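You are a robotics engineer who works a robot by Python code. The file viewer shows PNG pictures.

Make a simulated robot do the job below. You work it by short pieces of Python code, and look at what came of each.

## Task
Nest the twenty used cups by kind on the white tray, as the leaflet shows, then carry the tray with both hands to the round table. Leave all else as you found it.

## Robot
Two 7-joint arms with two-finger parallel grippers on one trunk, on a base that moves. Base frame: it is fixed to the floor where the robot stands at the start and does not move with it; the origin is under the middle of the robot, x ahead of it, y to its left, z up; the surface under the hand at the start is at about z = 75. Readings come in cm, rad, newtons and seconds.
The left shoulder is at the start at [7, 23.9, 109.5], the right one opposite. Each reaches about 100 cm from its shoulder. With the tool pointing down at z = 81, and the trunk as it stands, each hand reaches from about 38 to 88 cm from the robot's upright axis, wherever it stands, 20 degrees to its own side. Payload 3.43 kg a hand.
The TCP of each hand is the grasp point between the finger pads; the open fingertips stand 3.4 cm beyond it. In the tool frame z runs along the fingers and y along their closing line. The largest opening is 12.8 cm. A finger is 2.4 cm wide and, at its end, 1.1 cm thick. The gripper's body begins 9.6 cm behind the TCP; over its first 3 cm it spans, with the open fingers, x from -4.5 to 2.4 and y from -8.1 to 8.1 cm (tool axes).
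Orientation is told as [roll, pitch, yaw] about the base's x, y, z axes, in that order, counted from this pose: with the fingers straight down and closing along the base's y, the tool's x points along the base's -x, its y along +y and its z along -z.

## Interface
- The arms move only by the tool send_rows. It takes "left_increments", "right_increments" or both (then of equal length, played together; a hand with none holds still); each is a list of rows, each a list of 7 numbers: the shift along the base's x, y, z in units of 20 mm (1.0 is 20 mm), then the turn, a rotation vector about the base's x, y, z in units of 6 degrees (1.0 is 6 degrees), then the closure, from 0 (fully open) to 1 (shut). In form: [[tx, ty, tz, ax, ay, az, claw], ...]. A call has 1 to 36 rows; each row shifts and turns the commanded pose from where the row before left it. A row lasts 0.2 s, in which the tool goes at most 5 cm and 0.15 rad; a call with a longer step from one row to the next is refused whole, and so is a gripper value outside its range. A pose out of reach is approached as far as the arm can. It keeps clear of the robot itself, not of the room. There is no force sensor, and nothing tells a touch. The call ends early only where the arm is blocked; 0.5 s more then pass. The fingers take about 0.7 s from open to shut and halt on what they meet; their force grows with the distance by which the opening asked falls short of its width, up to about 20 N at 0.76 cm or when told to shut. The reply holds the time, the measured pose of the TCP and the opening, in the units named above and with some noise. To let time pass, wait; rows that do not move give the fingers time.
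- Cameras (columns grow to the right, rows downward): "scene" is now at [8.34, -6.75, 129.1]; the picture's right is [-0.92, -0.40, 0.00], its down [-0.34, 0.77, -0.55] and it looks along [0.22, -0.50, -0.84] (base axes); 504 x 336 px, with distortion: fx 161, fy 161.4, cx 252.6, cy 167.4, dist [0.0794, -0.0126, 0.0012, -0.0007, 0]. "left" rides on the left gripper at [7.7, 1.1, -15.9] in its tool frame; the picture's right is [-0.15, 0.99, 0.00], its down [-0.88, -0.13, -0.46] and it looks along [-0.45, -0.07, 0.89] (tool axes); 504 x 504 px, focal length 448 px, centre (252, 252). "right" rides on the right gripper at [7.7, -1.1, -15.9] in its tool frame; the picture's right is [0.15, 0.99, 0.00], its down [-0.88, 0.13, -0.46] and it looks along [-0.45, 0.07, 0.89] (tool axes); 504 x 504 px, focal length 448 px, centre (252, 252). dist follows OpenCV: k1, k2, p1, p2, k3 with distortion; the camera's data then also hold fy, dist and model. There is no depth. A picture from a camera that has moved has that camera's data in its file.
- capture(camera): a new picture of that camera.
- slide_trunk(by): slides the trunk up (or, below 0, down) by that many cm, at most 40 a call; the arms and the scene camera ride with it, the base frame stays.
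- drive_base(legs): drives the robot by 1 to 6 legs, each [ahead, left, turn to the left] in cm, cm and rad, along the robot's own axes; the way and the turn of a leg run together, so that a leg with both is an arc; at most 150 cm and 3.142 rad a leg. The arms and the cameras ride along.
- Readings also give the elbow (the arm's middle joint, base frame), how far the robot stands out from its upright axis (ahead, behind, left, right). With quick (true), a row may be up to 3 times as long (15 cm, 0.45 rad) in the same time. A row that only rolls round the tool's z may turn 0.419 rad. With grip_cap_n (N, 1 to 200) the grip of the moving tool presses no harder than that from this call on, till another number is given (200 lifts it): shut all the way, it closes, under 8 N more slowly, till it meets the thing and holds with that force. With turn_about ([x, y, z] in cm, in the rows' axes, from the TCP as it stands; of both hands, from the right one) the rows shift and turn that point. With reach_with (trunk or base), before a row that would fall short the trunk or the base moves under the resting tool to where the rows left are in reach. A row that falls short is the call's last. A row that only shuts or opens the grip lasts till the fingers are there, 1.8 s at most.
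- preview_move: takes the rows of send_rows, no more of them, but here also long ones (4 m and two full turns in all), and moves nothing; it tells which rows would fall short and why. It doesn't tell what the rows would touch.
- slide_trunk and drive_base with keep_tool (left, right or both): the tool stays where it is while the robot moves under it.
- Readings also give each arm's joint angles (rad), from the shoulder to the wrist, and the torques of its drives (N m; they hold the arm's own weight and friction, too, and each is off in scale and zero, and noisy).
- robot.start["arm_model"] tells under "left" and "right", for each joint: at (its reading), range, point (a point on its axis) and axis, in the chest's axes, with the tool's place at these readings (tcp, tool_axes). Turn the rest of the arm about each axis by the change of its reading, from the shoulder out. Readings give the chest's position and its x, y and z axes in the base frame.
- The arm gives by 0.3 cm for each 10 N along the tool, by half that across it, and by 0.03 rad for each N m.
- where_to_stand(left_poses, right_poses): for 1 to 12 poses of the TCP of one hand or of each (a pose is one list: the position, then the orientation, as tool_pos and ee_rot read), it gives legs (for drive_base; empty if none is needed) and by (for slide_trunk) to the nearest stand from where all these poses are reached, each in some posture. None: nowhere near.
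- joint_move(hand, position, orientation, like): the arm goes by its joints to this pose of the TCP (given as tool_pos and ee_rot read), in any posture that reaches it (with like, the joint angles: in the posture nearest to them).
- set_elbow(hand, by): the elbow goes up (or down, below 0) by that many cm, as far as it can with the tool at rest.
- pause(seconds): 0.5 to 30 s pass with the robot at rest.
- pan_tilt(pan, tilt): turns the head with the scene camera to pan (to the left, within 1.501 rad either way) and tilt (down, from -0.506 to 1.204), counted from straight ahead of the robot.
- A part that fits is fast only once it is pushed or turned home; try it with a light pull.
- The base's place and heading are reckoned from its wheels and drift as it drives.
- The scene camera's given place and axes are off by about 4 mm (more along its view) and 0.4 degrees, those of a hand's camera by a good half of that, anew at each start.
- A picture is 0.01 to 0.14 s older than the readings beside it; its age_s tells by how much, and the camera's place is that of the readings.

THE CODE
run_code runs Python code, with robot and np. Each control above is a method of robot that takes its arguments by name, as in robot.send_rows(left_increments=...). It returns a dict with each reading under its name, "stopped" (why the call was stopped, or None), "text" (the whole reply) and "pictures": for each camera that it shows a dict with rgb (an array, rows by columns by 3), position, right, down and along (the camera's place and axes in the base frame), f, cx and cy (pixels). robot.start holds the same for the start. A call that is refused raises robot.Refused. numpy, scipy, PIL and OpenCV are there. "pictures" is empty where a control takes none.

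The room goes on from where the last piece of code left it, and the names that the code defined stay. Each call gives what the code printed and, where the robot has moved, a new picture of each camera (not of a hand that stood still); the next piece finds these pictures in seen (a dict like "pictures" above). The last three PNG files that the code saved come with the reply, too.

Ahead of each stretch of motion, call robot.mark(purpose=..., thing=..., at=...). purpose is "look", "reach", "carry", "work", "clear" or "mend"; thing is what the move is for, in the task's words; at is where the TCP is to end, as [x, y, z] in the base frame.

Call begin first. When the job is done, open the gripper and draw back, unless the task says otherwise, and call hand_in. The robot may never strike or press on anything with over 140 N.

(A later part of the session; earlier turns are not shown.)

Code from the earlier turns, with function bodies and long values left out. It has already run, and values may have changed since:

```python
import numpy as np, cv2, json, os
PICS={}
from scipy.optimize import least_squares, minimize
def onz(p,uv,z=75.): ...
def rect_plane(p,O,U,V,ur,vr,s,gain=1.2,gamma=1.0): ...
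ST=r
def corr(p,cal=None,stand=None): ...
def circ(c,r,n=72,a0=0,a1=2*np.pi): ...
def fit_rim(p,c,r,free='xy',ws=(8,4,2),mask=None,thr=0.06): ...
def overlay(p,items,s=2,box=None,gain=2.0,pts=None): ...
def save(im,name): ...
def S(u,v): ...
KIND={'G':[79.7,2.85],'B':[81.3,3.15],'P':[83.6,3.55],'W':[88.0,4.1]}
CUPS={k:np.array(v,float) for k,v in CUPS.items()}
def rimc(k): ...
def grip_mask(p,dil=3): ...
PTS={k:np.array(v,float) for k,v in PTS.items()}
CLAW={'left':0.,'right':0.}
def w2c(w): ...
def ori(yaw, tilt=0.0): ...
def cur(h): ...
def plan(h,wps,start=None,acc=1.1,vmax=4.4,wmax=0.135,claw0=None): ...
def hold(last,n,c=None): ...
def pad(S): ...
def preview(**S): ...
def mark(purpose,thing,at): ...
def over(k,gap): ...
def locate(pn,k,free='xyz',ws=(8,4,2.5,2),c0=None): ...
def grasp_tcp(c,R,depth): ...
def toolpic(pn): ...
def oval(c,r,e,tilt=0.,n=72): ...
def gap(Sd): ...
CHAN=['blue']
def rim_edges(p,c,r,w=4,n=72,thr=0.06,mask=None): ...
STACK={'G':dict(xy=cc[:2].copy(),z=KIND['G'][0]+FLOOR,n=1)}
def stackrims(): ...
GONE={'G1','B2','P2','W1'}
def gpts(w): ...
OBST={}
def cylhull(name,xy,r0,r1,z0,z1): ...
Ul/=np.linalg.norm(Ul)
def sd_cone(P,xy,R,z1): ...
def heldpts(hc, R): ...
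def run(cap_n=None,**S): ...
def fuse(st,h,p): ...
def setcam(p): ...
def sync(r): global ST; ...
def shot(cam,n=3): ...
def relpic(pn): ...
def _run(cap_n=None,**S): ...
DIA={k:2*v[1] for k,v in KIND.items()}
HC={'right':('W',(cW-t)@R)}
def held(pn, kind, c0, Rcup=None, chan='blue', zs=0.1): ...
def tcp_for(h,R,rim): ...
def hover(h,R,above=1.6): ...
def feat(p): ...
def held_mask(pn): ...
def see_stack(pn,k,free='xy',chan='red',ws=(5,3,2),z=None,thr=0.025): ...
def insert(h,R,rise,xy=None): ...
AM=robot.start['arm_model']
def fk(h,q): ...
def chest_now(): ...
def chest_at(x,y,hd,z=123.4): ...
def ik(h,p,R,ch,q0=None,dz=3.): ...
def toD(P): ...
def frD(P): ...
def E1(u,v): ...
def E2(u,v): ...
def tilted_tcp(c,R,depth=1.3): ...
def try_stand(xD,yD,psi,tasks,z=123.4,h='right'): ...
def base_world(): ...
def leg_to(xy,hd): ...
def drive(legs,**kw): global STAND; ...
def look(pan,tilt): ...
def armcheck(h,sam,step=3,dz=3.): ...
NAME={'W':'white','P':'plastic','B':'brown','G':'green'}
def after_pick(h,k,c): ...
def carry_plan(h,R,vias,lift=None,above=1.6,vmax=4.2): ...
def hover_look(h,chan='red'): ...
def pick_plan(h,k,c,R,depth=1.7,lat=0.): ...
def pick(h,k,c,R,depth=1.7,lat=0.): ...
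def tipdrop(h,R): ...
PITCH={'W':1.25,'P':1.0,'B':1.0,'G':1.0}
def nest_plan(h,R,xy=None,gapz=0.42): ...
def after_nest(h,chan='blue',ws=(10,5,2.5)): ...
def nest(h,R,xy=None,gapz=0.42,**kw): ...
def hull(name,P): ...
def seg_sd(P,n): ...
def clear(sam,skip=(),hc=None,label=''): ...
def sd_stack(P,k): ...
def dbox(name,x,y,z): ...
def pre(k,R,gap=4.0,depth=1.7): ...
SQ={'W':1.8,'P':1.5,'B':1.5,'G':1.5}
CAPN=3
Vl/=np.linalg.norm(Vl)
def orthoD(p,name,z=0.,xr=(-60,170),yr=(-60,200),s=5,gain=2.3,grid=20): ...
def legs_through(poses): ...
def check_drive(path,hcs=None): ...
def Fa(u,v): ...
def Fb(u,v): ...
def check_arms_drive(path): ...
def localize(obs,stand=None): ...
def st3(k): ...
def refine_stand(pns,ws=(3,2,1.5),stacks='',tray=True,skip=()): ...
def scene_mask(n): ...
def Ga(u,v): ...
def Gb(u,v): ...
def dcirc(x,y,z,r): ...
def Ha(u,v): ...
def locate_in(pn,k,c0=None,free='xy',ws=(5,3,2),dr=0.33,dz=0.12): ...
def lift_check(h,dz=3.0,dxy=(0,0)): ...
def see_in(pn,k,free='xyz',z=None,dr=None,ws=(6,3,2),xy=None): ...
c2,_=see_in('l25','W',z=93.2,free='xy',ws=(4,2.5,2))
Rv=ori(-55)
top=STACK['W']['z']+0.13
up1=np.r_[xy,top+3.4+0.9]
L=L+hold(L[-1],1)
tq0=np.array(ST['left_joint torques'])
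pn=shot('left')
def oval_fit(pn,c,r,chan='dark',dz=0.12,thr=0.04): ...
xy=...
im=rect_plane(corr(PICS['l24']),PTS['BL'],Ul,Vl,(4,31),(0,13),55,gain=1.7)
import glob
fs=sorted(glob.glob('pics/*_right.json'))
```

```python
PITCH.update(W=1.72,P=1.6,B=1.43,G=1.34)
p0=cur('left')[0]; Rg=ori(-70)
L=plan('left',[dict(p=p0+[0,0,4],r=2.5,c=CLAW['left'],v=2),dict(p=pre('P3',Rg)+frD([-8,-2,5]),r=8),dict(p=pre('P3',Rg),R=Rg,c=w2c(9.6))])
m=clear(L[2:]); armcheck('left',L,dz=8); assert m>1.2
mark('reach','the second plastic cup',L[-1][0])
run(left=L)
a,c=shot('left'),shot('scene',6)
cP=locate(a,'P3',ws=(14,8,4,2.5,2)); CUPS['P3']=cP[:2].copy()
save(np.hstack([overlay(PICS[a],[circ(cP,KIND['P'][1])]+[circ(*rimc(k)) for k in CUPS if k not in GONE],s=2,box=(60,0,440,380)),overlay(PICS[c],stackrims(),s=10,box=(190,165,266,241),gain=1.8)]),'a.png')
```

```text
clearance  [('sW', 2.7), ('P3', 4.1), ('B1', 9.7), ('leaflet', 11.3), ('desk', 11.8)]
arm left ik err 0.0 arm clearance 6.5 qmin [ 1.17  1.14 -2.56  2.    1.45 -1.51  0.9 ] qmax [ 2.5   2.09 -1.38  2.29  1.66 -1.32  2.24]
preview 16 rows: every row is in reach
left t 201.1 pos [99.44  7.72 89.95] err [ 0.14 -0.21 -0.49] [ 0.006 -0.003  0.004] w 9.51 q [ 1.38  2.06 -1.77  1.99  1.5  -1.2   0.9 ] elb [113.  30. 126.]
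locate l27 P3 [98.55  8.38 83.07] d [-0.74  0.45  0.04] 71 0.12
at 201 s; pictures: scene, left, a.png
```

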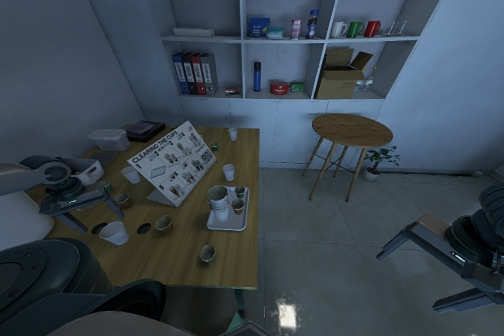

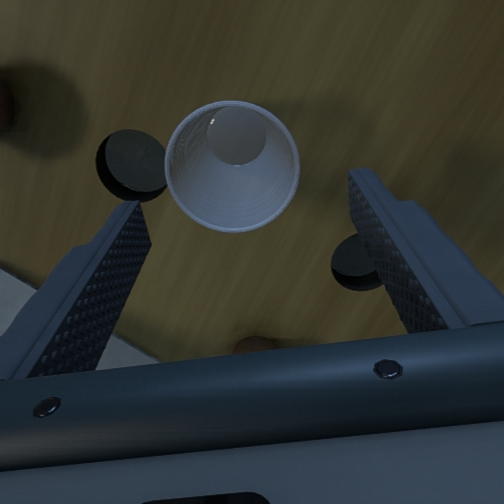

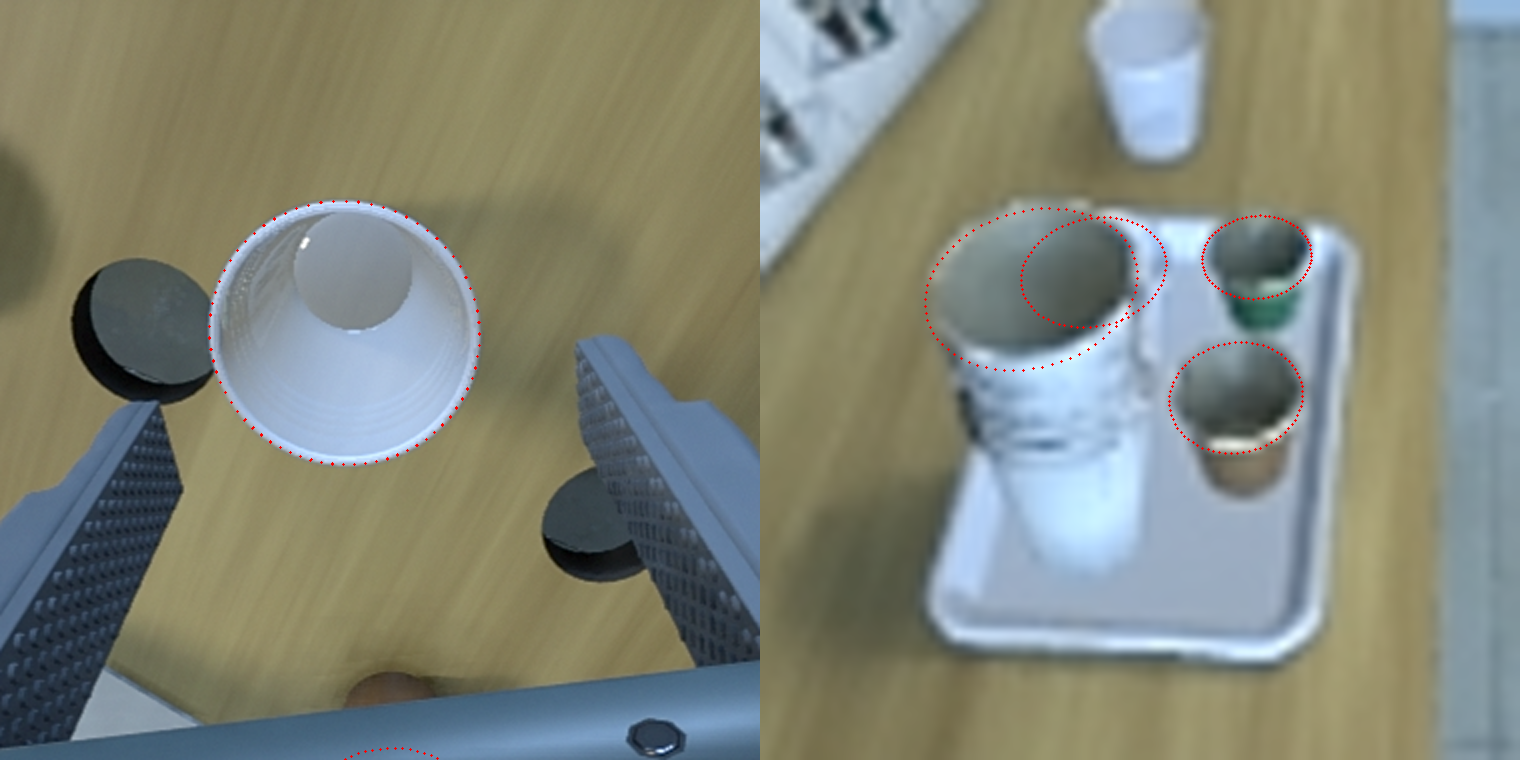

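```python
def grab_plan(h,k,c,R,depth=1.7,lift=3.5,lat=0.):
    s=pick_plan(h,k,c,R,depth,lat); ok=clear(s,label='pick')>0.35
    s=s+hold(s[-1],3,w2c(DIA[k[0]]-SQ[k[0]]))
    return s+plan(h,[dict(p=s[-1][0]+[0,0,lift],v=1.6)],start=s[-1]),ok
def after_grab(h,k,c,lift):
    pn=after_pick(h,k,np.asarray(c)+[0,0,lift]); w=ST[h+'_width']; asked=12.8*(1-CLAW[h])
    print('width',w,'asked',round(asked,2))
    if w<asked+0.25: HC[h]=None; GONE.discard(k); raise RuntimeError('the fingers are empty')
    return pn
def grab(h,k,c,R,depth=1.7,lift=3.5):
    s,ok=grab_plan(h,k,c,R,depth,lift); assert ok
    mark('reach','a used %s cup'%NAME[k[0]],s[-1][0]-[0,0,lift]); run(cap_n=CAPN,**{h:s}); return after_grab(h,k,c,lift)
def still_held(h):
    w=ST[h+'_width']; asked=12.8*(1-CLAW[h])
    if w<asked+0.25: raise RuntimeError('the fingers are empty: %.2f'%w)
pn=grab('left','P3',cP,Rg)
Rp=ori(-90)
hv=hover('left',Rp); p1=cur('left')[0]
L=plan('left',[dict(p=np.r_[p1[:2]+frD([-2,0]),hv[2]],r=5),dict(p=frD([72,15,hv[2]+0.8]),r=10),dict(p=hv+frD([4,-1,0.8]),r=3,R=Rp),dict(p=hv,R=Rp)],vmax=3.7)
m=clear(L[1:],hc=HC['left']); armcheck('left',L,dz=8); assert m>1
mark('carry','the second plastic cup to the plastic stack',L[-1][0])
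run(left=L); still_held('left')
b,c2=hover_look('left')
```

```text
clearance pick [('P3', 0.7), ('desk', 6.2), ('B1', 8.2), ('leaflet', 11.1), ('B5', 15.0)]
preview 13 rows: every row is in reach
left t 205.6 pos [98.62  8.43 88.25] err [ 0.07  0.05 -0.02] [ 0.001  0.004 -0.004] w 6.64 q [ 1.38  2.06 -1.83  2.01  1.47 -1.15  0.93] elb [113.  31. 126.]
held l28 P [-0.26 -0.04  1.72  3.47] 50 0.13
from pre-grasp [-0.03 -0.08  1.68]
width 6.64 asked 5.56
clearance  [('sP', 1.4), ('sW', 1.5), ('B1', 4.6), ('desk', 5.5), ('sB', 5.5)]
arm left ik err 0.0 arm clearance 6.5 qmin [ 1.17  1.08 -2.1   1.89  1.41 -1.44  0.92] qmax [ 1.92  2.09 -1.4   2.12  1.59 -1.33  1.42]
preview 17 rows: every row is in reach
left t 209.6 pos [55.82 -2.73 94.67] err [-0.04  0.05  0.08] [-0.003 -0.002 -0.   ] w 6.64 q [ 1.44  1.12 -1.54  1.92  1.48 -1.52  1.42] elb [ 87.   2. 120.]
stack l29 P [55.67 -3.17 83.44] d [-0.15 -0.13  0.  ] 21 0.35
at 210 s; pictures: scene, left, a.png
```

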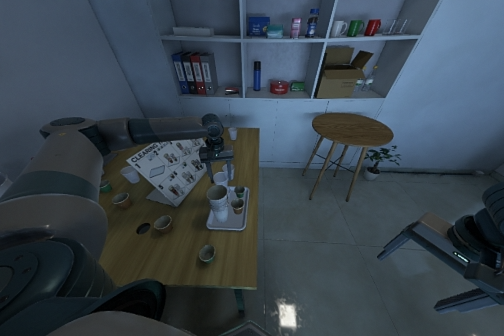

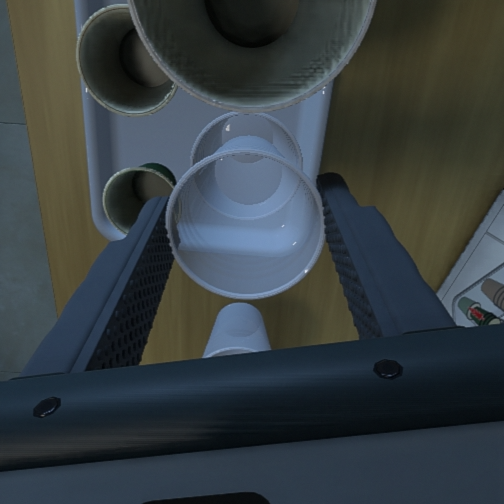

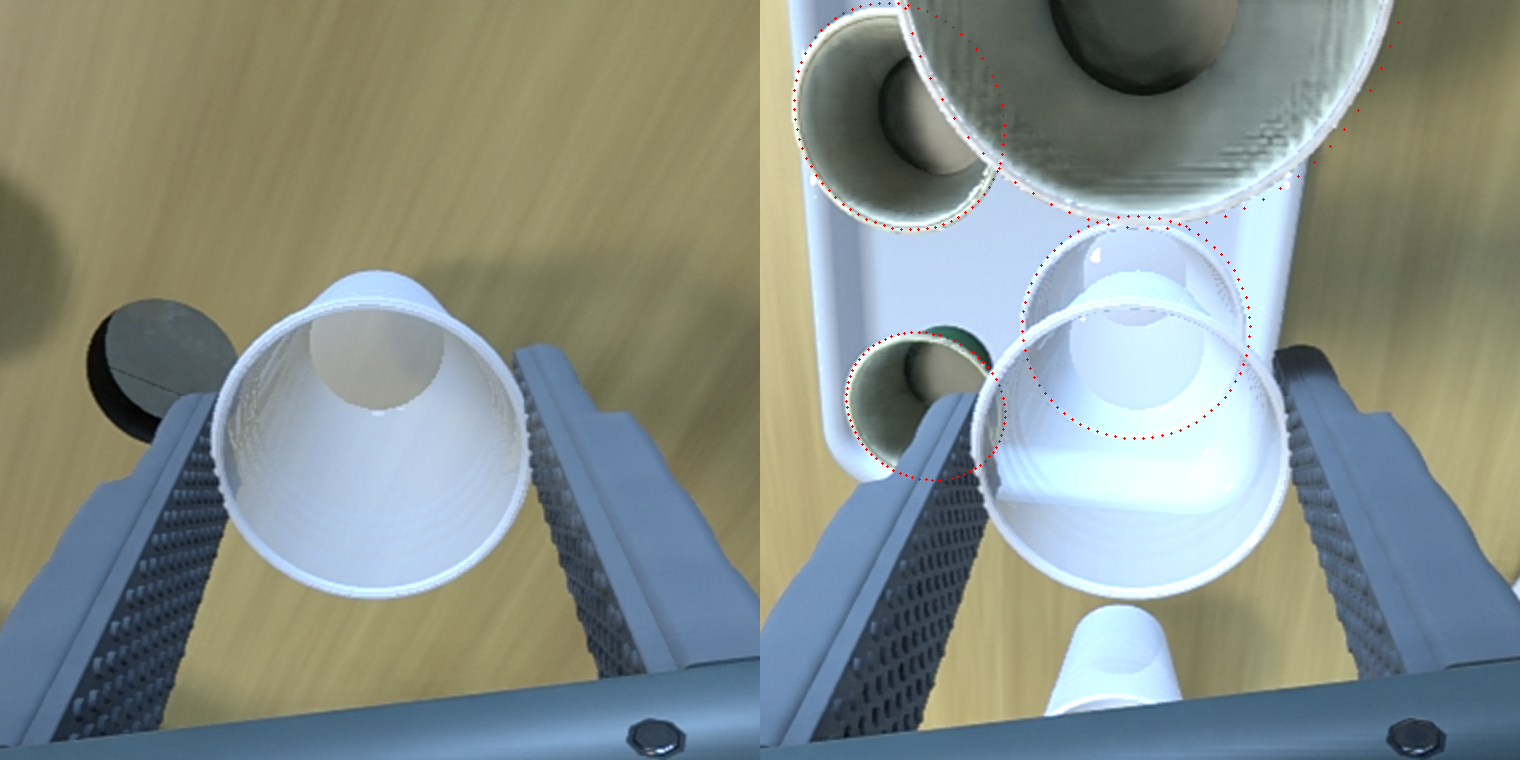

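```python
import inspect
save(overlay(PICS['l29'],stackrims(),s=2,box=(0,0,504,504)),'a.png')
```

```text
at 210 s; pictures: a.png
```

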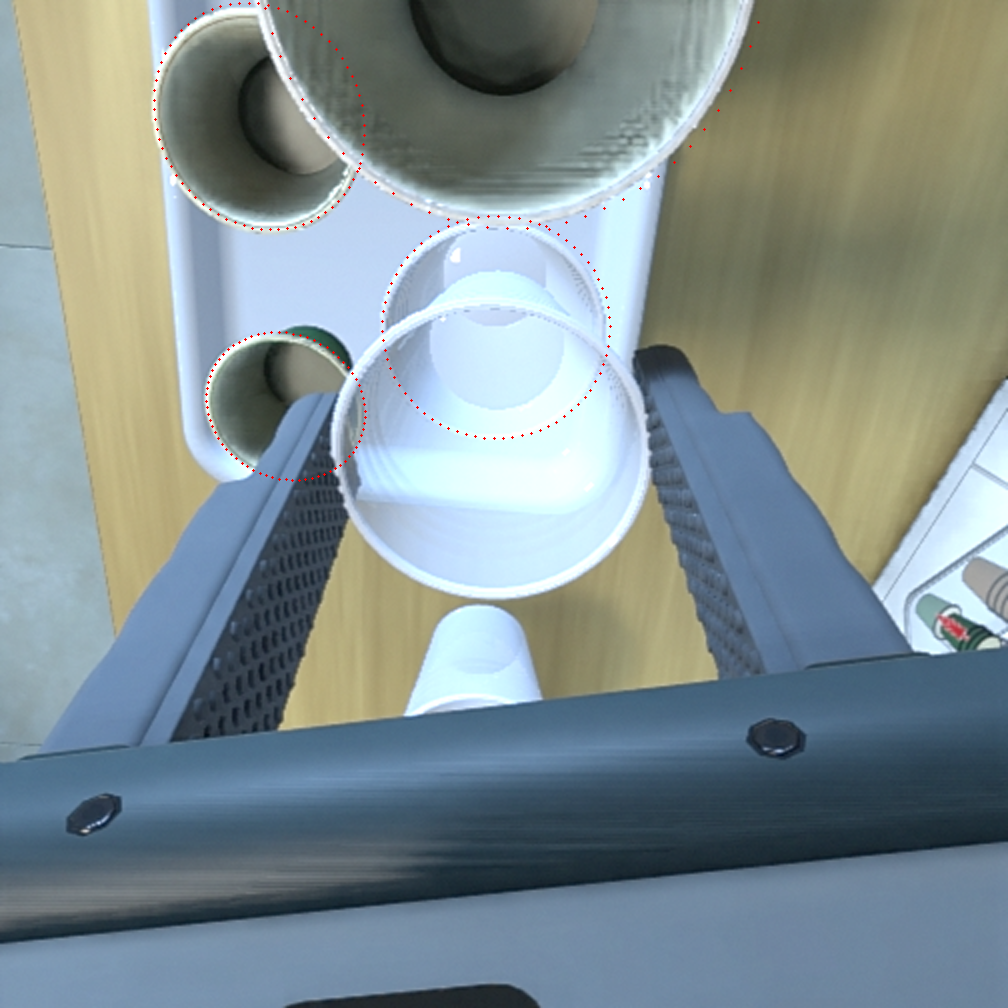

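```python
STACK['P']['xy']=np.array([55.7,-3.13])
pn,c2,im=nest('left',Rp,gapz=0.4)
save(im,'a.png')
```

```text
clearance nest [('sW', 1.5), ('desk', 2.5), ('sG', 3.1), ('sB', 3.5), ('P1', 11.0)]
preview 9 rows: every row is in reach
left t 211.9 pos [55.67 -2.87 87.18] err [-0.07 -0.   -0.06] [-0.    -0.001 -0.   ] w 8.25 q [ 1.32  1.09 -1.57  1.86  1.39 -1.39  1.41] elb [ 86.   2. 118.]
stack l30 P [55.87 -2.81 85.13] d [0.17 0.32 0.1 ] 30 0.53
rise 1.7
at 212 s; pictures: scene, left, a.png
```

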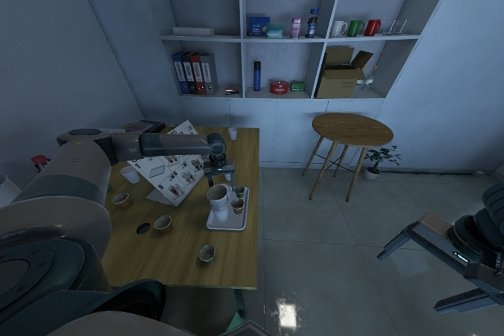

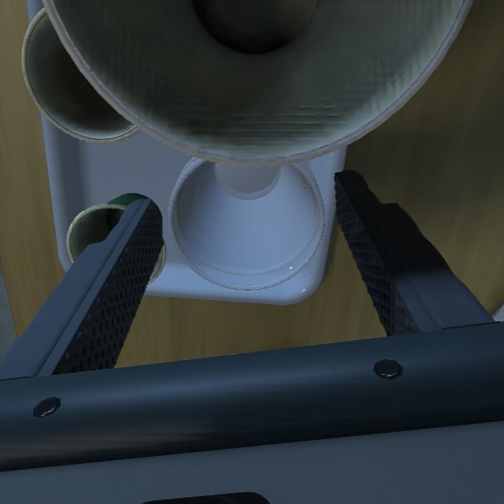

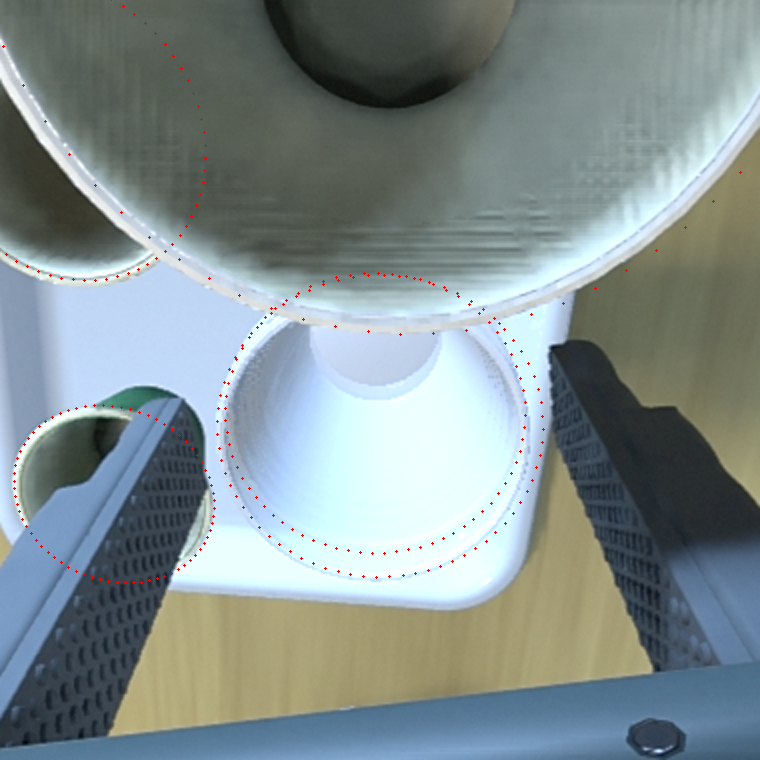

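```python
cs=[circ(np.r_[55.7,-3.13,z],KIND['P'][1]) for z in (83.44,84.5,85.0)]
save(np.hstack([overlay(PICS['l30'],[],s=4,box=(160,140,345,310),gain=1.6),overlay(PICS['l30'],cs,s=4,box=(160,140,345,310),gain=1.6)]),'a.png')
```

```text
at 212 s; pictures: a.png
```

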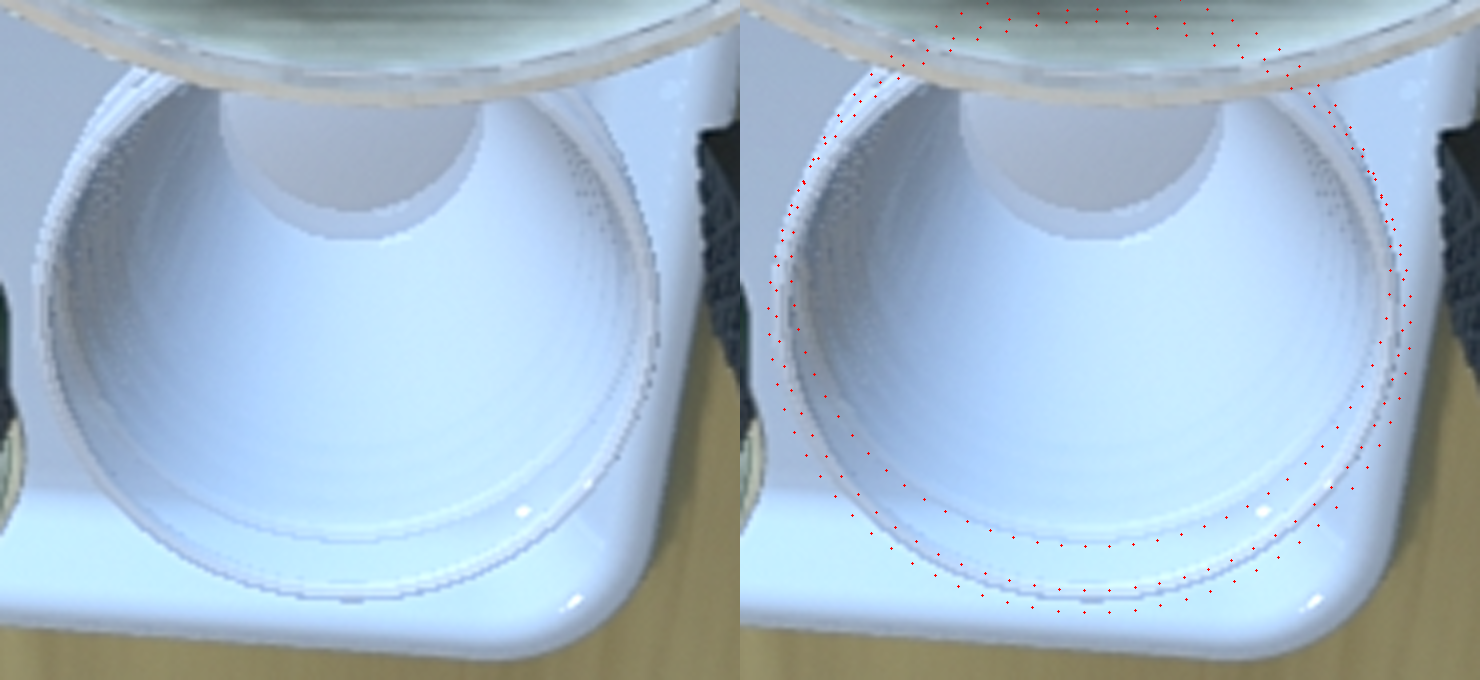

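```python
STACK['P']['z']=84.9; STACK['P']['xy']=np.array([55.7,-3.06])
b,h0=base_world(); print(b,np.degrees(h0), toD(b))
cp,cR=chest_now(); sh=cp+cR@np.array(AM['left']['point'][1]); print('sh',sh,toD(sh))
c=rimc('P6')[0]; d=c[:2]-sh[:2]; print(c,np.degrees(np.arctan2(d[1],d[0])),np.linalg.norm(d))
for n in ['leaflet','case','box','holder','bottle1','bottle2']: print(n, type(OBST[n]))
for yaw in (-30,-45,-60,-75):
  for tl in (15,20,25,30):
    R=ori(yaw,tl); t=tilted_tcp(c,R,1.7); 
    q,e,pts=ik('left',t,R,chest_now(),np.array(ST['left_joint angles']),3.)
    P=np.vstack([np.linspace(pts[3],pts[5],8),np.linspace(pts[1],pts[3],8)])
    cl=min((seg_sd(P,n)-np.r_[np.linspace(7,5.5,8),[7.5]*8]).min() for n in OBST)
    print(yaw,tl,'wr',round(np.linalg.norm(t-R[:,2]*23.6-sh),1),'e',round(e,2),'arm',round(cl,1),np.round(q,2),end=' ')
    clear([(t,R,w2c(9))],skip=('P6','desk'))
```

```text
[55.39755233 64.18851199] -125.6832148080641 [40.19147239 74.6572128 ]
sh [ 71.23007409  44.84167008 123.257314  ] [ 59.83612316  59.19575319 123.257314  ]
[105.81021119 -27.8937778   83.03515803] -64.57248991265747 80.53714211677803
leaflet <class 'numpy.ndarray'>
case <class 'numpy.ndarray'>
box <class 'numpy.ndarray'>
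holder <class 'numpy.ndarray'>
bottle1 <class 'numpy.ndarray'>
bottle2 <class 'numpy.ndarray'>
-30 15 wr 76.9 e 0.07 arm 2.8 [ 1.19  1.06 -1.55  0.17  1.66 -1.15  0.81] clearance  [('leaflet', 3.7), ('G4', 4.6), ('bottle2', 9.5), ('B5', 9.7), ('B4', 11.0)]
-30 20 wr 75.4 e 0.0 arm 2.5 [ 0.9   1.17 -0.86  0.56  1.07 -1.22  1.06] clearance  [('leaflet', 1.9), ('G4', 4.6), ('B5', 9.6), ('bottle2', 9.8), ('B4', 11.0)]
-30 25 wr 74.0 e 0.0 arm 1.8 [ 0.87  1.23 -0.98  0.71  1.06 -1.18  1.23] clearance  [('leaflet', 0.2), ('G4', 4.6), ('B5', 9.4), ('bottle2', 10.0), ('B4', 11.0)]
-30 30 wr 72.8 e 0.01 arm 0.4 [ 0.81  1.25 -0.96  0.82  0.97 -1.16  1.35] clearance  [('leaflet', -1.4), ('G4', 4.7), ('B5', 9.3), ('bottle2', 10.1), ('B4', 11.0)]
-45 15 wr 76.1 e 0.0 arm 3.7 [ 0.92  1.16 -0.79  0.45  1.15 -1.21  0.66] clearance  [('leaflet', 3.5), ('G4', 4.1), ('bottle2', 9.4), ('B5', 10.8), ('B4', 11.1)]
-45 20 wr 74.3 e 0.0 arm 3.5 [ 0.76  1.24 -0.76  0.69  1.13 -1.16  0.85] clearance  [('leaflet', 1.7), ('G4', 4.2), ('bottle2', 9.5), ('B5', 10.6), ('B4', 11.1)]
-45 25 wr 72.6 e 0.0 arm 3.0 [ 0.77  1.31 -0.98  0.84  1.17 -1.05  1.03] clearance  [('leaflet', 0.1), ('G4', 4.2), ('bottle2', 9.6), ('B5', 10.5), ('B4', 11.1)]
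-45 30 wr 71.1 e 0.0 arm 1.8 [ 0.67  1.34 -0.91  0.95  1.05 -1.02  1.17] clearance  [('leaflet', -1.4), ('G4', 4.3), ('bottle2', 9.6), ('B5', 10.2), ('B4', 11.0)]
-60 15 wr 75.7 e 0.0 arm 4.9 [ 0.85  1.21 -0.79  0.51  1.27 -1.17  0.4 ] clearance  [('G4', 4.1), ('leaflet', 4.3), ('bottle2', 8.3), ('B4', 11.8), ('B5', 12.2)]
-60 20 wr 73.8 e 0.0 arm 5.1 [ 0.76  1.31 -0.91  0.74  1.34 -1.04  0.59] clearance  [('leaflet', 2.8), ('G4', 4.1), ('bottle2', 8.2), ('B4', 11.7), ('B5', 12.0)]
-60 25 wr 72.0 e 0.0 arm 4.4 [ 0.48  1.33 -0.6   0.89  1.18 -1.    0.72] clearance  [('leaflet', 1.3), ('G4', 4.1), ('bottle2', 8.2), ('B4', 11.6), ('B5', 11.8)]
-60 30 wr 70.4 e 0.0 arm 3.1 [ 0.31  1.35 -0.48  1.    1.07 -0.94  0.85] clearance  [('leaflet', -0.1), ('G4', 4.1), ('bottle2', 8.2), ('B5', 10.6), ('B4', 11.6)]
-75 15 wr 75.8 e 0.0 arm 5.8 [ 0.83  1.22 -0.76  0.5   1.34 -1.15  0.09] clearance  [('G4', 4.0), ('leaflet', 6.0), ('bottle2', 7.5), ('holder', 11.8), ('bottle1', 12.4)]
-75 20 wr 73.9 e 0.0 arm 6.4 [ 0.68  1.32 -0.83  0.73  1.45 -1.    0.25] clearance  [('G4', 4.0), ('leaflet', 5.1), ('bottle2', 7.0), ('holder', 12.3), ('bottle1', 12.5)]
-75 25 wr 72.2 e 0.0 arm 6.3 [ 0.4   1.36 -0.57  0.88  1.36 -0.91  0.37] clearance  [('G4', 4.0), ('leaflet', 4.2), ('bottle2', 6.5), ('B5', 12.0), ('bottle1', 12.4)]
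-75 30 wr 70.6 e 0.0 arm 5.5 [ 0.13  1.36 -0.3   0.99  1.24 -0.83  0.48] clearance  [('leaflet', 3.6), ('G4', 4.0), ('bottle2', 6.1), ('B5', 10.6), ('bottle1', 12.4)]
at 212 s; pictures: none, as the robot has not moved
```

```python
R6=ori(-82,20); p0=cur('left')[0]
pg=pre('P6',R6,gap=3.5); print(pg)
s=plan('left',[dict(p=p0+[0,-0.3,9],r=5),dict(p=[80,7,99],r=16),dict(p=[105,-2,97],r=16,R=R6),dict(p=pg,R=R6,c=w2c(9.6))],vmax=4.2)
print(len(s)); clear(s,skip=('sP',),label='to P6'); clear(s[:8],label='start'); armcheck('left',s,step=2); r=preview(left=s)
```

```text
[105.72929118 -27.31800203  89.83263549]
25
clearance to P6 [('sW', 0.9), ('P6', 3.3), ('sB', 3.9), ('sG', 4.3), ('leaflet', 4.3)]
clearance start [('sP', 0.6), ('sW', 0.9), ('sB', 3.9), ('sG', 4.3), ('desk', 9.1)]
arm left ik err 0.0 arm clearance 6.5 qmin [ 0.54  1.08 -2.37  0.79  1.29 -1.51  0.11] qmax [ 2.32  2.07 -0.47  2.35  1.68 -0.95  1.47]
preview 25 rows: every row is in reach
at 212 s; pictures: scene
```

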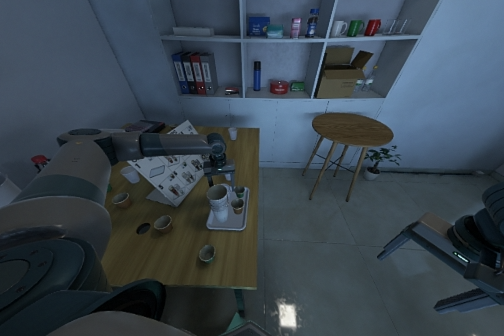

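```python
s=plan('left',[dict(p=p0+[0,-0.3,11.5],r=5.5,R=Rp,c=CLAW['left']),dict(p=[80,6,99.5],r=16),dict(p=[105,-2,97],r=16,R=R6),dict(p=pg,R=R6,c=w2c(9.6))],vmax=4.2)
assert clear(s,skip=('sP',),label='to P6')>1.2; armcheck('left',s,step=2)
mark('reach','a used plastic cup',pg); run(left=s)
pn=shot('left'); c=locate(pn,'P6',free='xy')
save(overlay(PICS[pn],[circ(*rimc('P6')),circ(c,KIND['P'][1])],s=2,gain=1.6),'a.png')
```

```text
clearance to P6 [('sW', 2.4), ('P6', 3.3), ('sB', 3.9), ('sG', 4.3), ('leaflet', 4.3)]
arm left ik err 0.0 arm clearance 7.1 qmin [ 0.54  1.08 -2.33  0.79  1.3  -1.51  0.11] qmax [ 2.28  2.06 -0.47  2.31  1.66 -0.96  1.42]
preview 25 rows: every row is in reach
left t 217.5 pos [105.73 -27.43  89.54] err [-0.   -0.11 -0.29] [-0.     0.004 -0.003] w 9.57 q [ 1.4   1.42 -1.81  0.78  1.82 -0.92  0.1 ] elb [ 99.   9. 121.]
locate l31 P6 [105.91 -28.16  83.04] d [ 0.1  -0.27  0.  ] 66 0.22
at 218 s; pictures: scene, left, a.png
```

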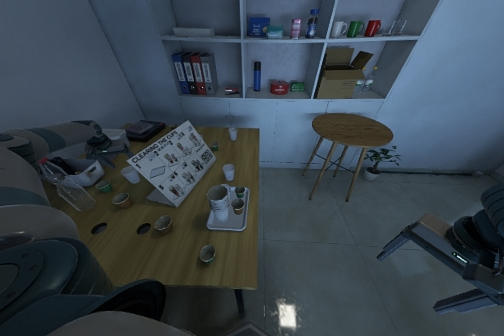

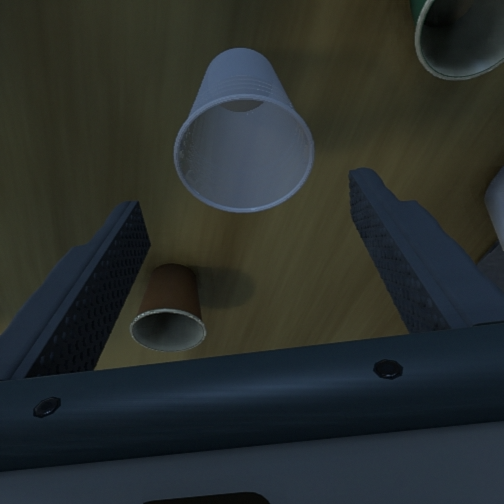

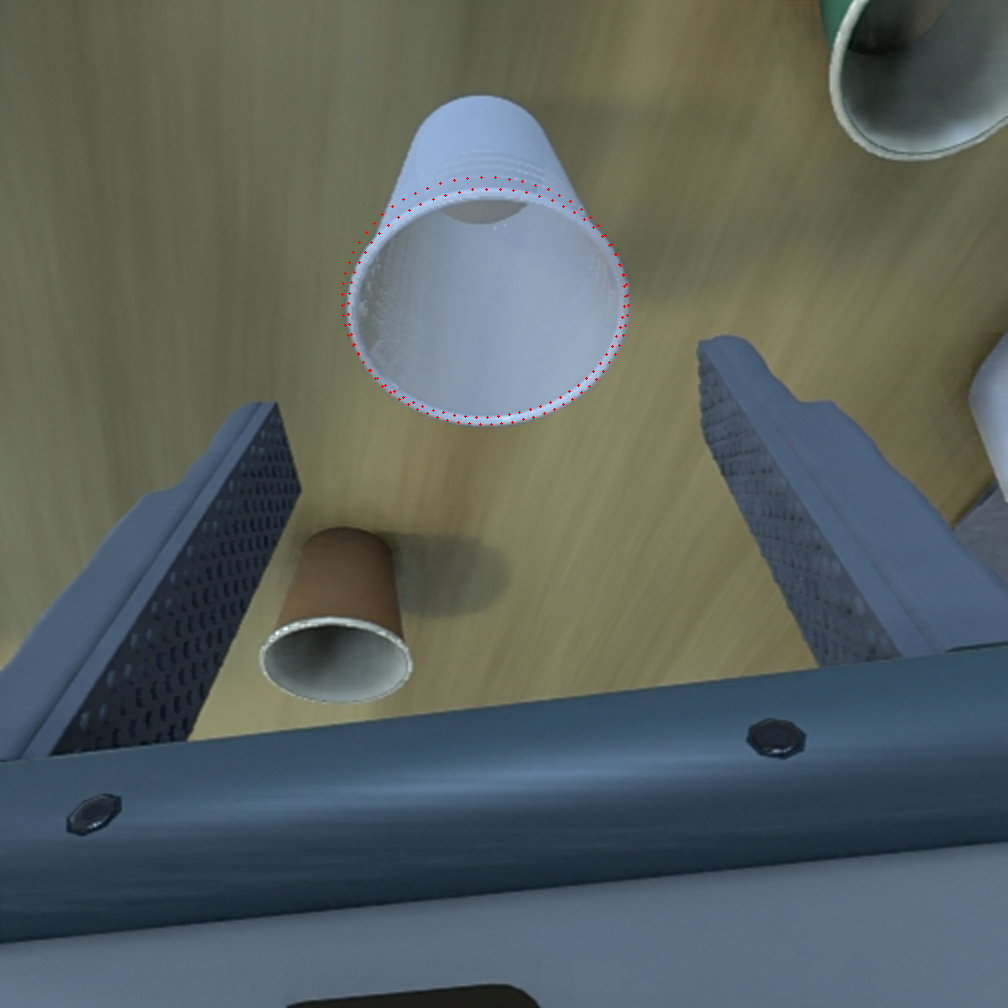

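```python
cB4=locate(pn,'B4',free='xy'); cG4=locate(pn,'G4',free='xy')
CUPS['P6']=c[:2].copy()
pn=grab('left','P6',c,R6,depth=1.8)
print(HC)
save(overlay(PICS[pn],[],s=2,gain=1.6),'a.png')
```

```text
locate l31 B4 [ 99.24 -46.95  80.66] d [-0.28 -0.12  0.  ] 49 0.34
locate l31 G4 [117.36 -23.13  79.47] d [ 0.39 -0.18  0.  ] 32 0.31
clearance pick [('P6', 0.7), ('G4', 4.4), ('desk', 5.7), ('leaflet', 6.6), ('bottle2', 7.1)]
preview 13 rows: every row is in reach
left t 222.3 pos [105.86 -27.55  88.26] err [0.02 0.07 0.23] [ 0.005 -0.     0.004] w 6.47 q [ 1.33  1.4  -1.77  0.74  1.85 -0.9   0.08] elb [ 98.   8. 121.]
held l32 P [-0.02 -0.04  1.8   3.46] 51 0.11
from pre-grasp [ 0.01 -0.04  1.83]
width 6.47 asked 5.56
{'right': None, 'left': ('P', array([-0.0245226 , -0.04338881,  1.80251948]))}
at 222 s; pictures: scene, left, a.png
```

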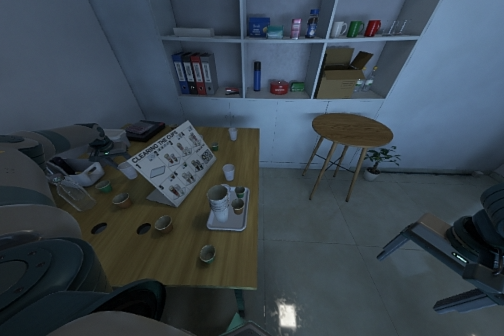

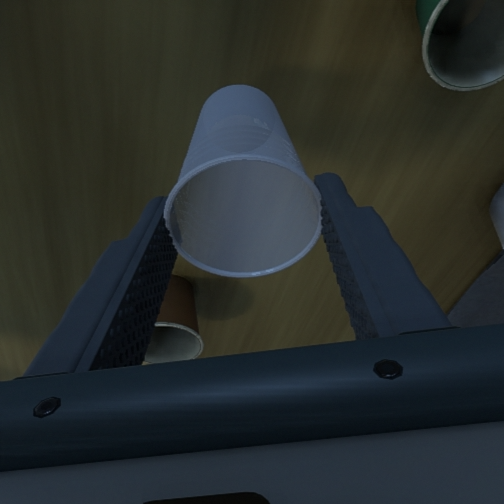

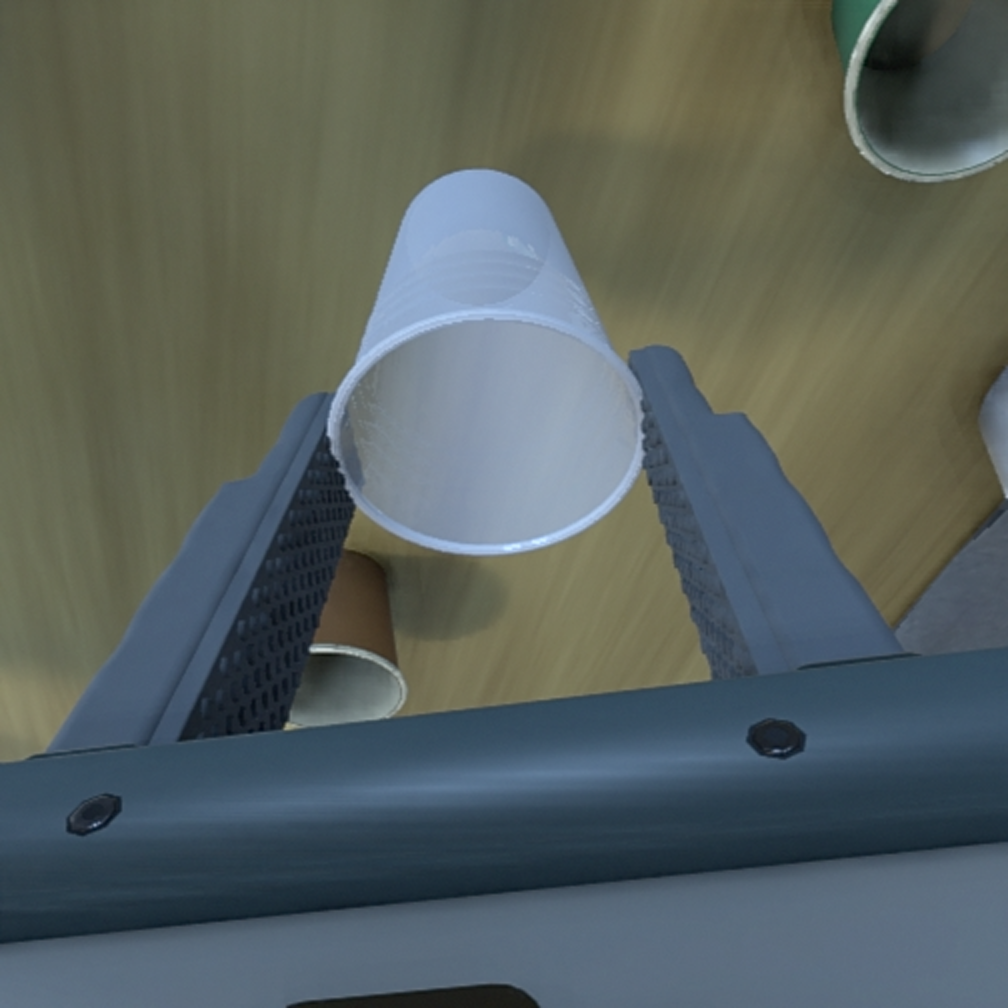

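```python
CUPS['B4']=np.array([99.35,-46.9]); CUPS['G4']=np.array([117.25,-23.1])
for yaw in (-60,-70,-82,-90,-100):
    R=ori(yaw,20); pl=tcp_for('left',R,np.r_[STACK['P']['xy'],STACK['P']['z']+tipdrop('left',R)+0.4])
    print(yaw,round(tipdrop('left',R),2),end=' '); clear([(pl+[0,0,z],R,w2c(8.3)) for z in (0,2,4,6,8)],skip=('sP',),hc=None)
Rn=ori(-82,20)
s=carry_plan('left',Rn,[(105,-2),(82,4),(68,-3)],lift=8.5)
clear(s,skip=(),hc=HC['left'],label='carry'); armcheck('left',s,step=2); print(len(s),s[-1][0])
```

```text
-60 1.92 clearance  [('sW', -0.6), ('sG', 5.3), ('sB', 6.9), ('desk', 10.1), ('P1', 10.3)]
-70 1.92 clearance  [('sW', 0.3), ('sG', 5.3), ('sB', 6.3), ('desk', 10.1), ('P1', 11.0)]
-82 1.92 clearance  [('sW', 1.2), ('sG', 5.4), ('sB', 5.7), ('desk', 10.1), ('P1', 12.0)]
-90 1.92 clearance  [('sW', 1.9), ('sB', 5.2), ('sG', 5.5), ('desk', 10.1), ('P1', 12.6)]
-100 1.92 clearance  [('sW', 2.8), ('sB', 4.7), ('sG', 5.8), ('desk', 10.1), ('P1', 13.4)]
clearance carry [('sP', 1.4), ('sW', 1.8), ('desk', 4.1), ('leaflet', 5.5), ('B5', 6.5)]
arm left ik err 0.0 arm clearance 6.6 qmin [ 0.69  1.1  -1.88  0.74  1.12 -1.58  0.1 ] qmax [ 1.74  2.07 -0.72  2.36  1.57 -1.09  1.82]
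24 [55.65395956 -2.42064375 96.02058507]
at 222 s; pictures: none, as the robot has not moved
```

```python
Rn=ori(-95,20)
s=carry_plan('left',Rn,[(105,-2),(82,4),(68,-3)],lift=8.5)
assert clear(s,skip=(),hc=HC['left'],label='carry')>1.0; armcheck('left',s,step=2)
mark('carry','a plastic cup to its stack',s[-1][0]); run(left=s); still_held('left')
pn,c2=hover_look('left')
```

```text
clearance carry [('sP', 1.4), ('sW', 1.8), ('desk', 4.1), ('leaflet', 5.6), ('B5', 6.5)]
arm left ik err 0.0 arm clearance 6.6 qmin [ 0.69  1.15 -1.86  0.74  1.12 -1.49  0.1 ] qmax [ 1.72  2.08 -0.73  2.35  1.58 -1.09  1.59]
preview 24 rows: every row is in reach
left t 227.7 pos [55.9  -2.25 96.21] err [0.1  0.18 0.18] [-0.008  0.003  0.001] w 6.47 q [ 1.6   1.16 -1.76  2.19  1.12 -1.44  1.62] elb [ 88.   3. 123.]
stack l33 P [55.7  -3.36 84.9 ] d [-0.  -0.3  0. ] 10 0.44
at 228 s; pictures: scene, left, a.png
```

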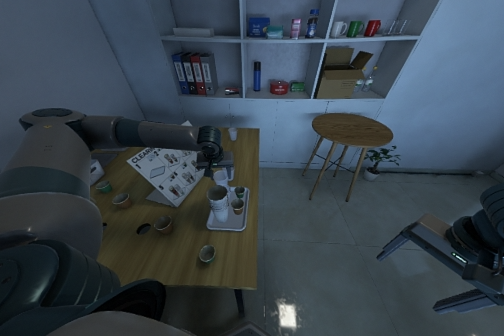

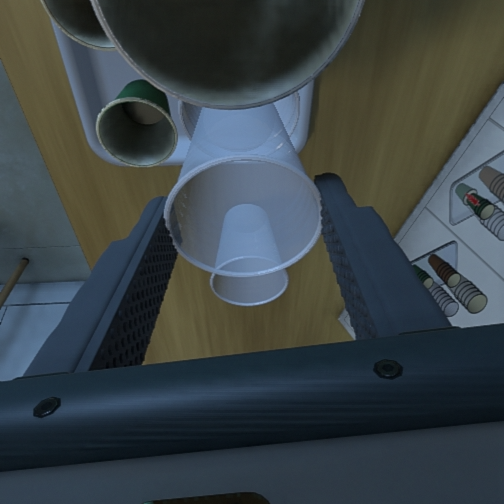

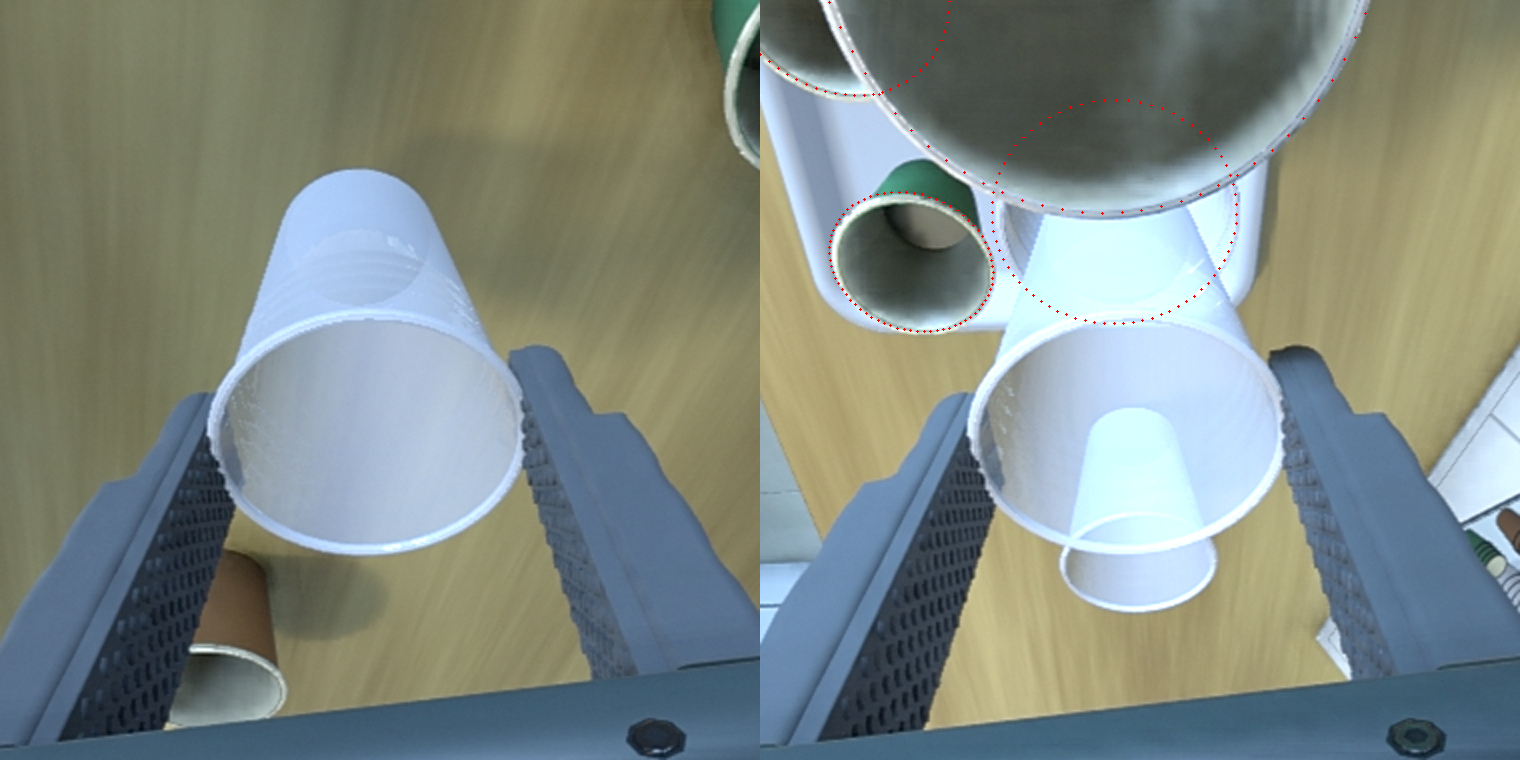

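```python
PITCH['P']=1.45
pn,c2,im=nest('left',Rn,xy=np.array([55.72,-3.1]),gapz=0.35)
z0=84.9
cs=[circ(np.r_[STACK['P']['xy'],z],KIND['P'][1]) for z in (z0,z0+1.45)]
save(np.hstack([overlay(PICS[pn],[],s=4,box=(155,120,340,300),gain=1.5),overlay(PICS[pn],cs,s=4,box=(155,120,340,300),gain=1.5)]),'a.png')
```

```text
clearance nest [('sW', 1.5), ('sG', 3.5), ('sB', 3.6), ('desk', 4.1), ('P1', 11.3)]
preview 9 rows: every row is in reach
left t 229.8 pos [55.77 -2.51 88.76] err [-0.05 -0.04 -0.09] [ 0.004 -0.001  0.002] w 8.29 q [ 1.49  1.13 -1.84  2.13  1.   -1.32  1.67] elb [ 87.   2. 121.]
stack l34 P [55.83 -2.66 86.7 ] d [0.13 0.4  0.35] 24 0.4
rise 1.8
at 230 s; pictures: scene, left, a.png
```

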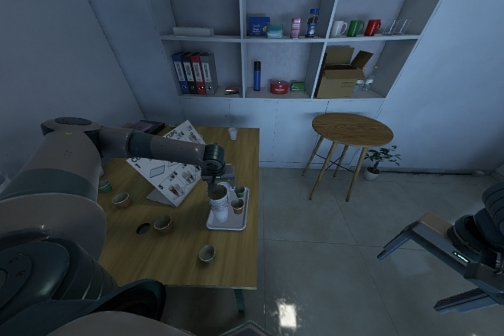

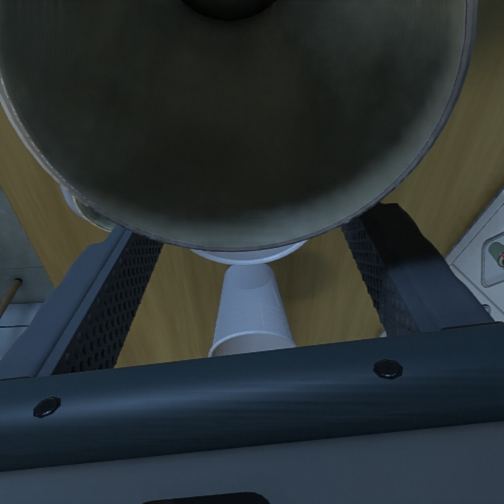

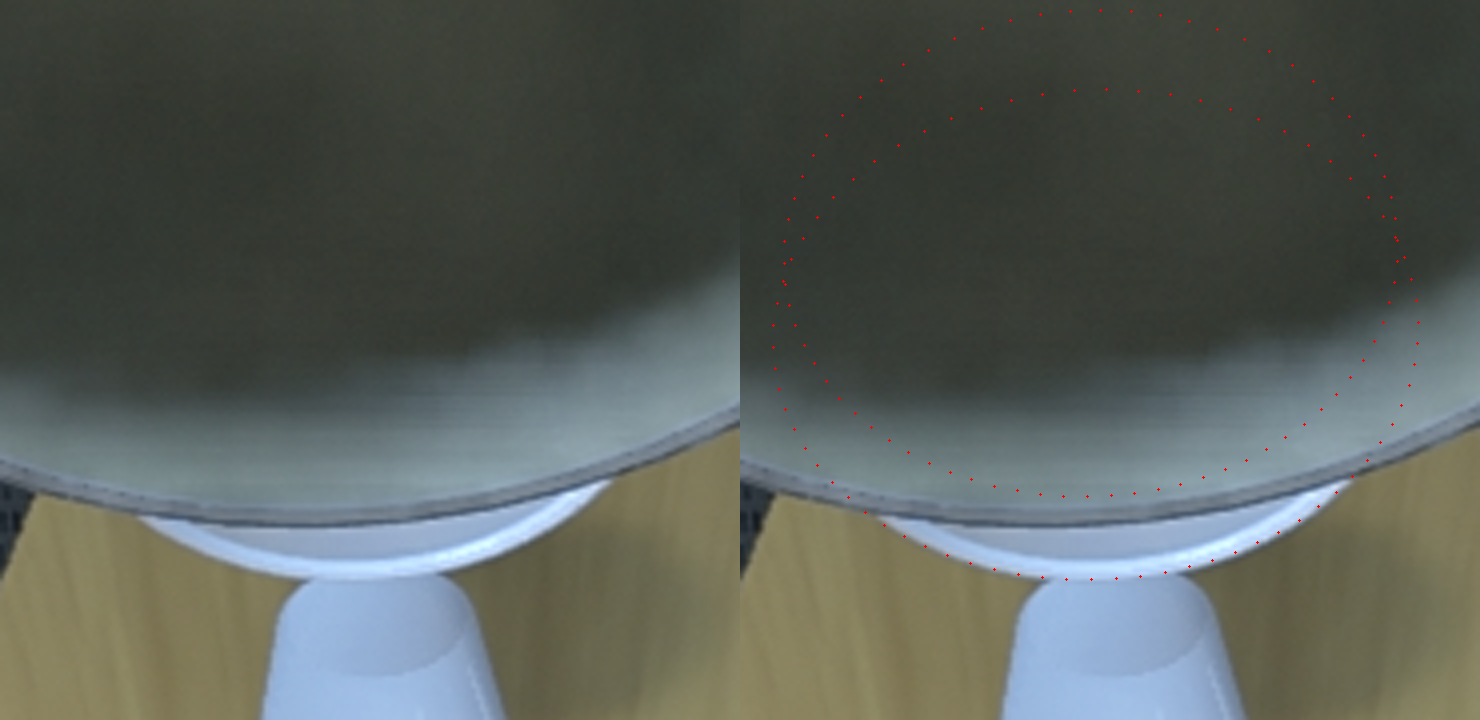

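```python
R1=ori(-97,0); p0=cur('left')[0]; pg=pre('P1',R1,gap=3.8)
s=plan('left',[dict(p=p0+[0,-0.6,4.2],r=2.5,c=CLAW['left']),dict(p=pg+[0.5,3,1.8],r=3),dict(p=pg,R=R1,c=w2c(9.2))],vmax=3.6)
assert clear(s,skip=(),label='to P1')>0.4; armcheck('left',s,step=2)
mark('reach','a used plastic cup',pg); run(left=s)
pn=shot('left'); c=locate(pn,'P1',free='xy')
save(overlay(PICS[pn],[circ(*rimc('P1')),circ(c,KIND['P'][1])]+stackrims(),s=2,gain=1.6),'a.png')
```

```text
clearance to P1 [('sP', 0.6), ('sW', 2.5), ('P1', 3.8), ('sB', 5.3), ('sG', 5.9)]
arm left ik err 0.0 arm clearance 7.8 qmin [ 1.14  0.82 -1.5   1.11  0.97 -1.49  0.78] qmax [ 1.4   1.14 -1.38  2.12  1.45 -1.44  1.55]
preview 10 rows: every row is in reach
left t 232.3 pos [ 52.18 -20.62  90.27] err [-0.16 -0.1   0.03] [ 0.004  0.002 -0.001] w 9.09 q [ 1.5   0.82 -1.72  1.11  1.62 -1.36  0.79] elb [ 75.  -0. 121.]
locate l35 P1 [ 52.29 -20.79  83.04] d [-0.05 -0.28  0.  ] 67 0.17
at 232 s; pictures: scene, left, a.png
```

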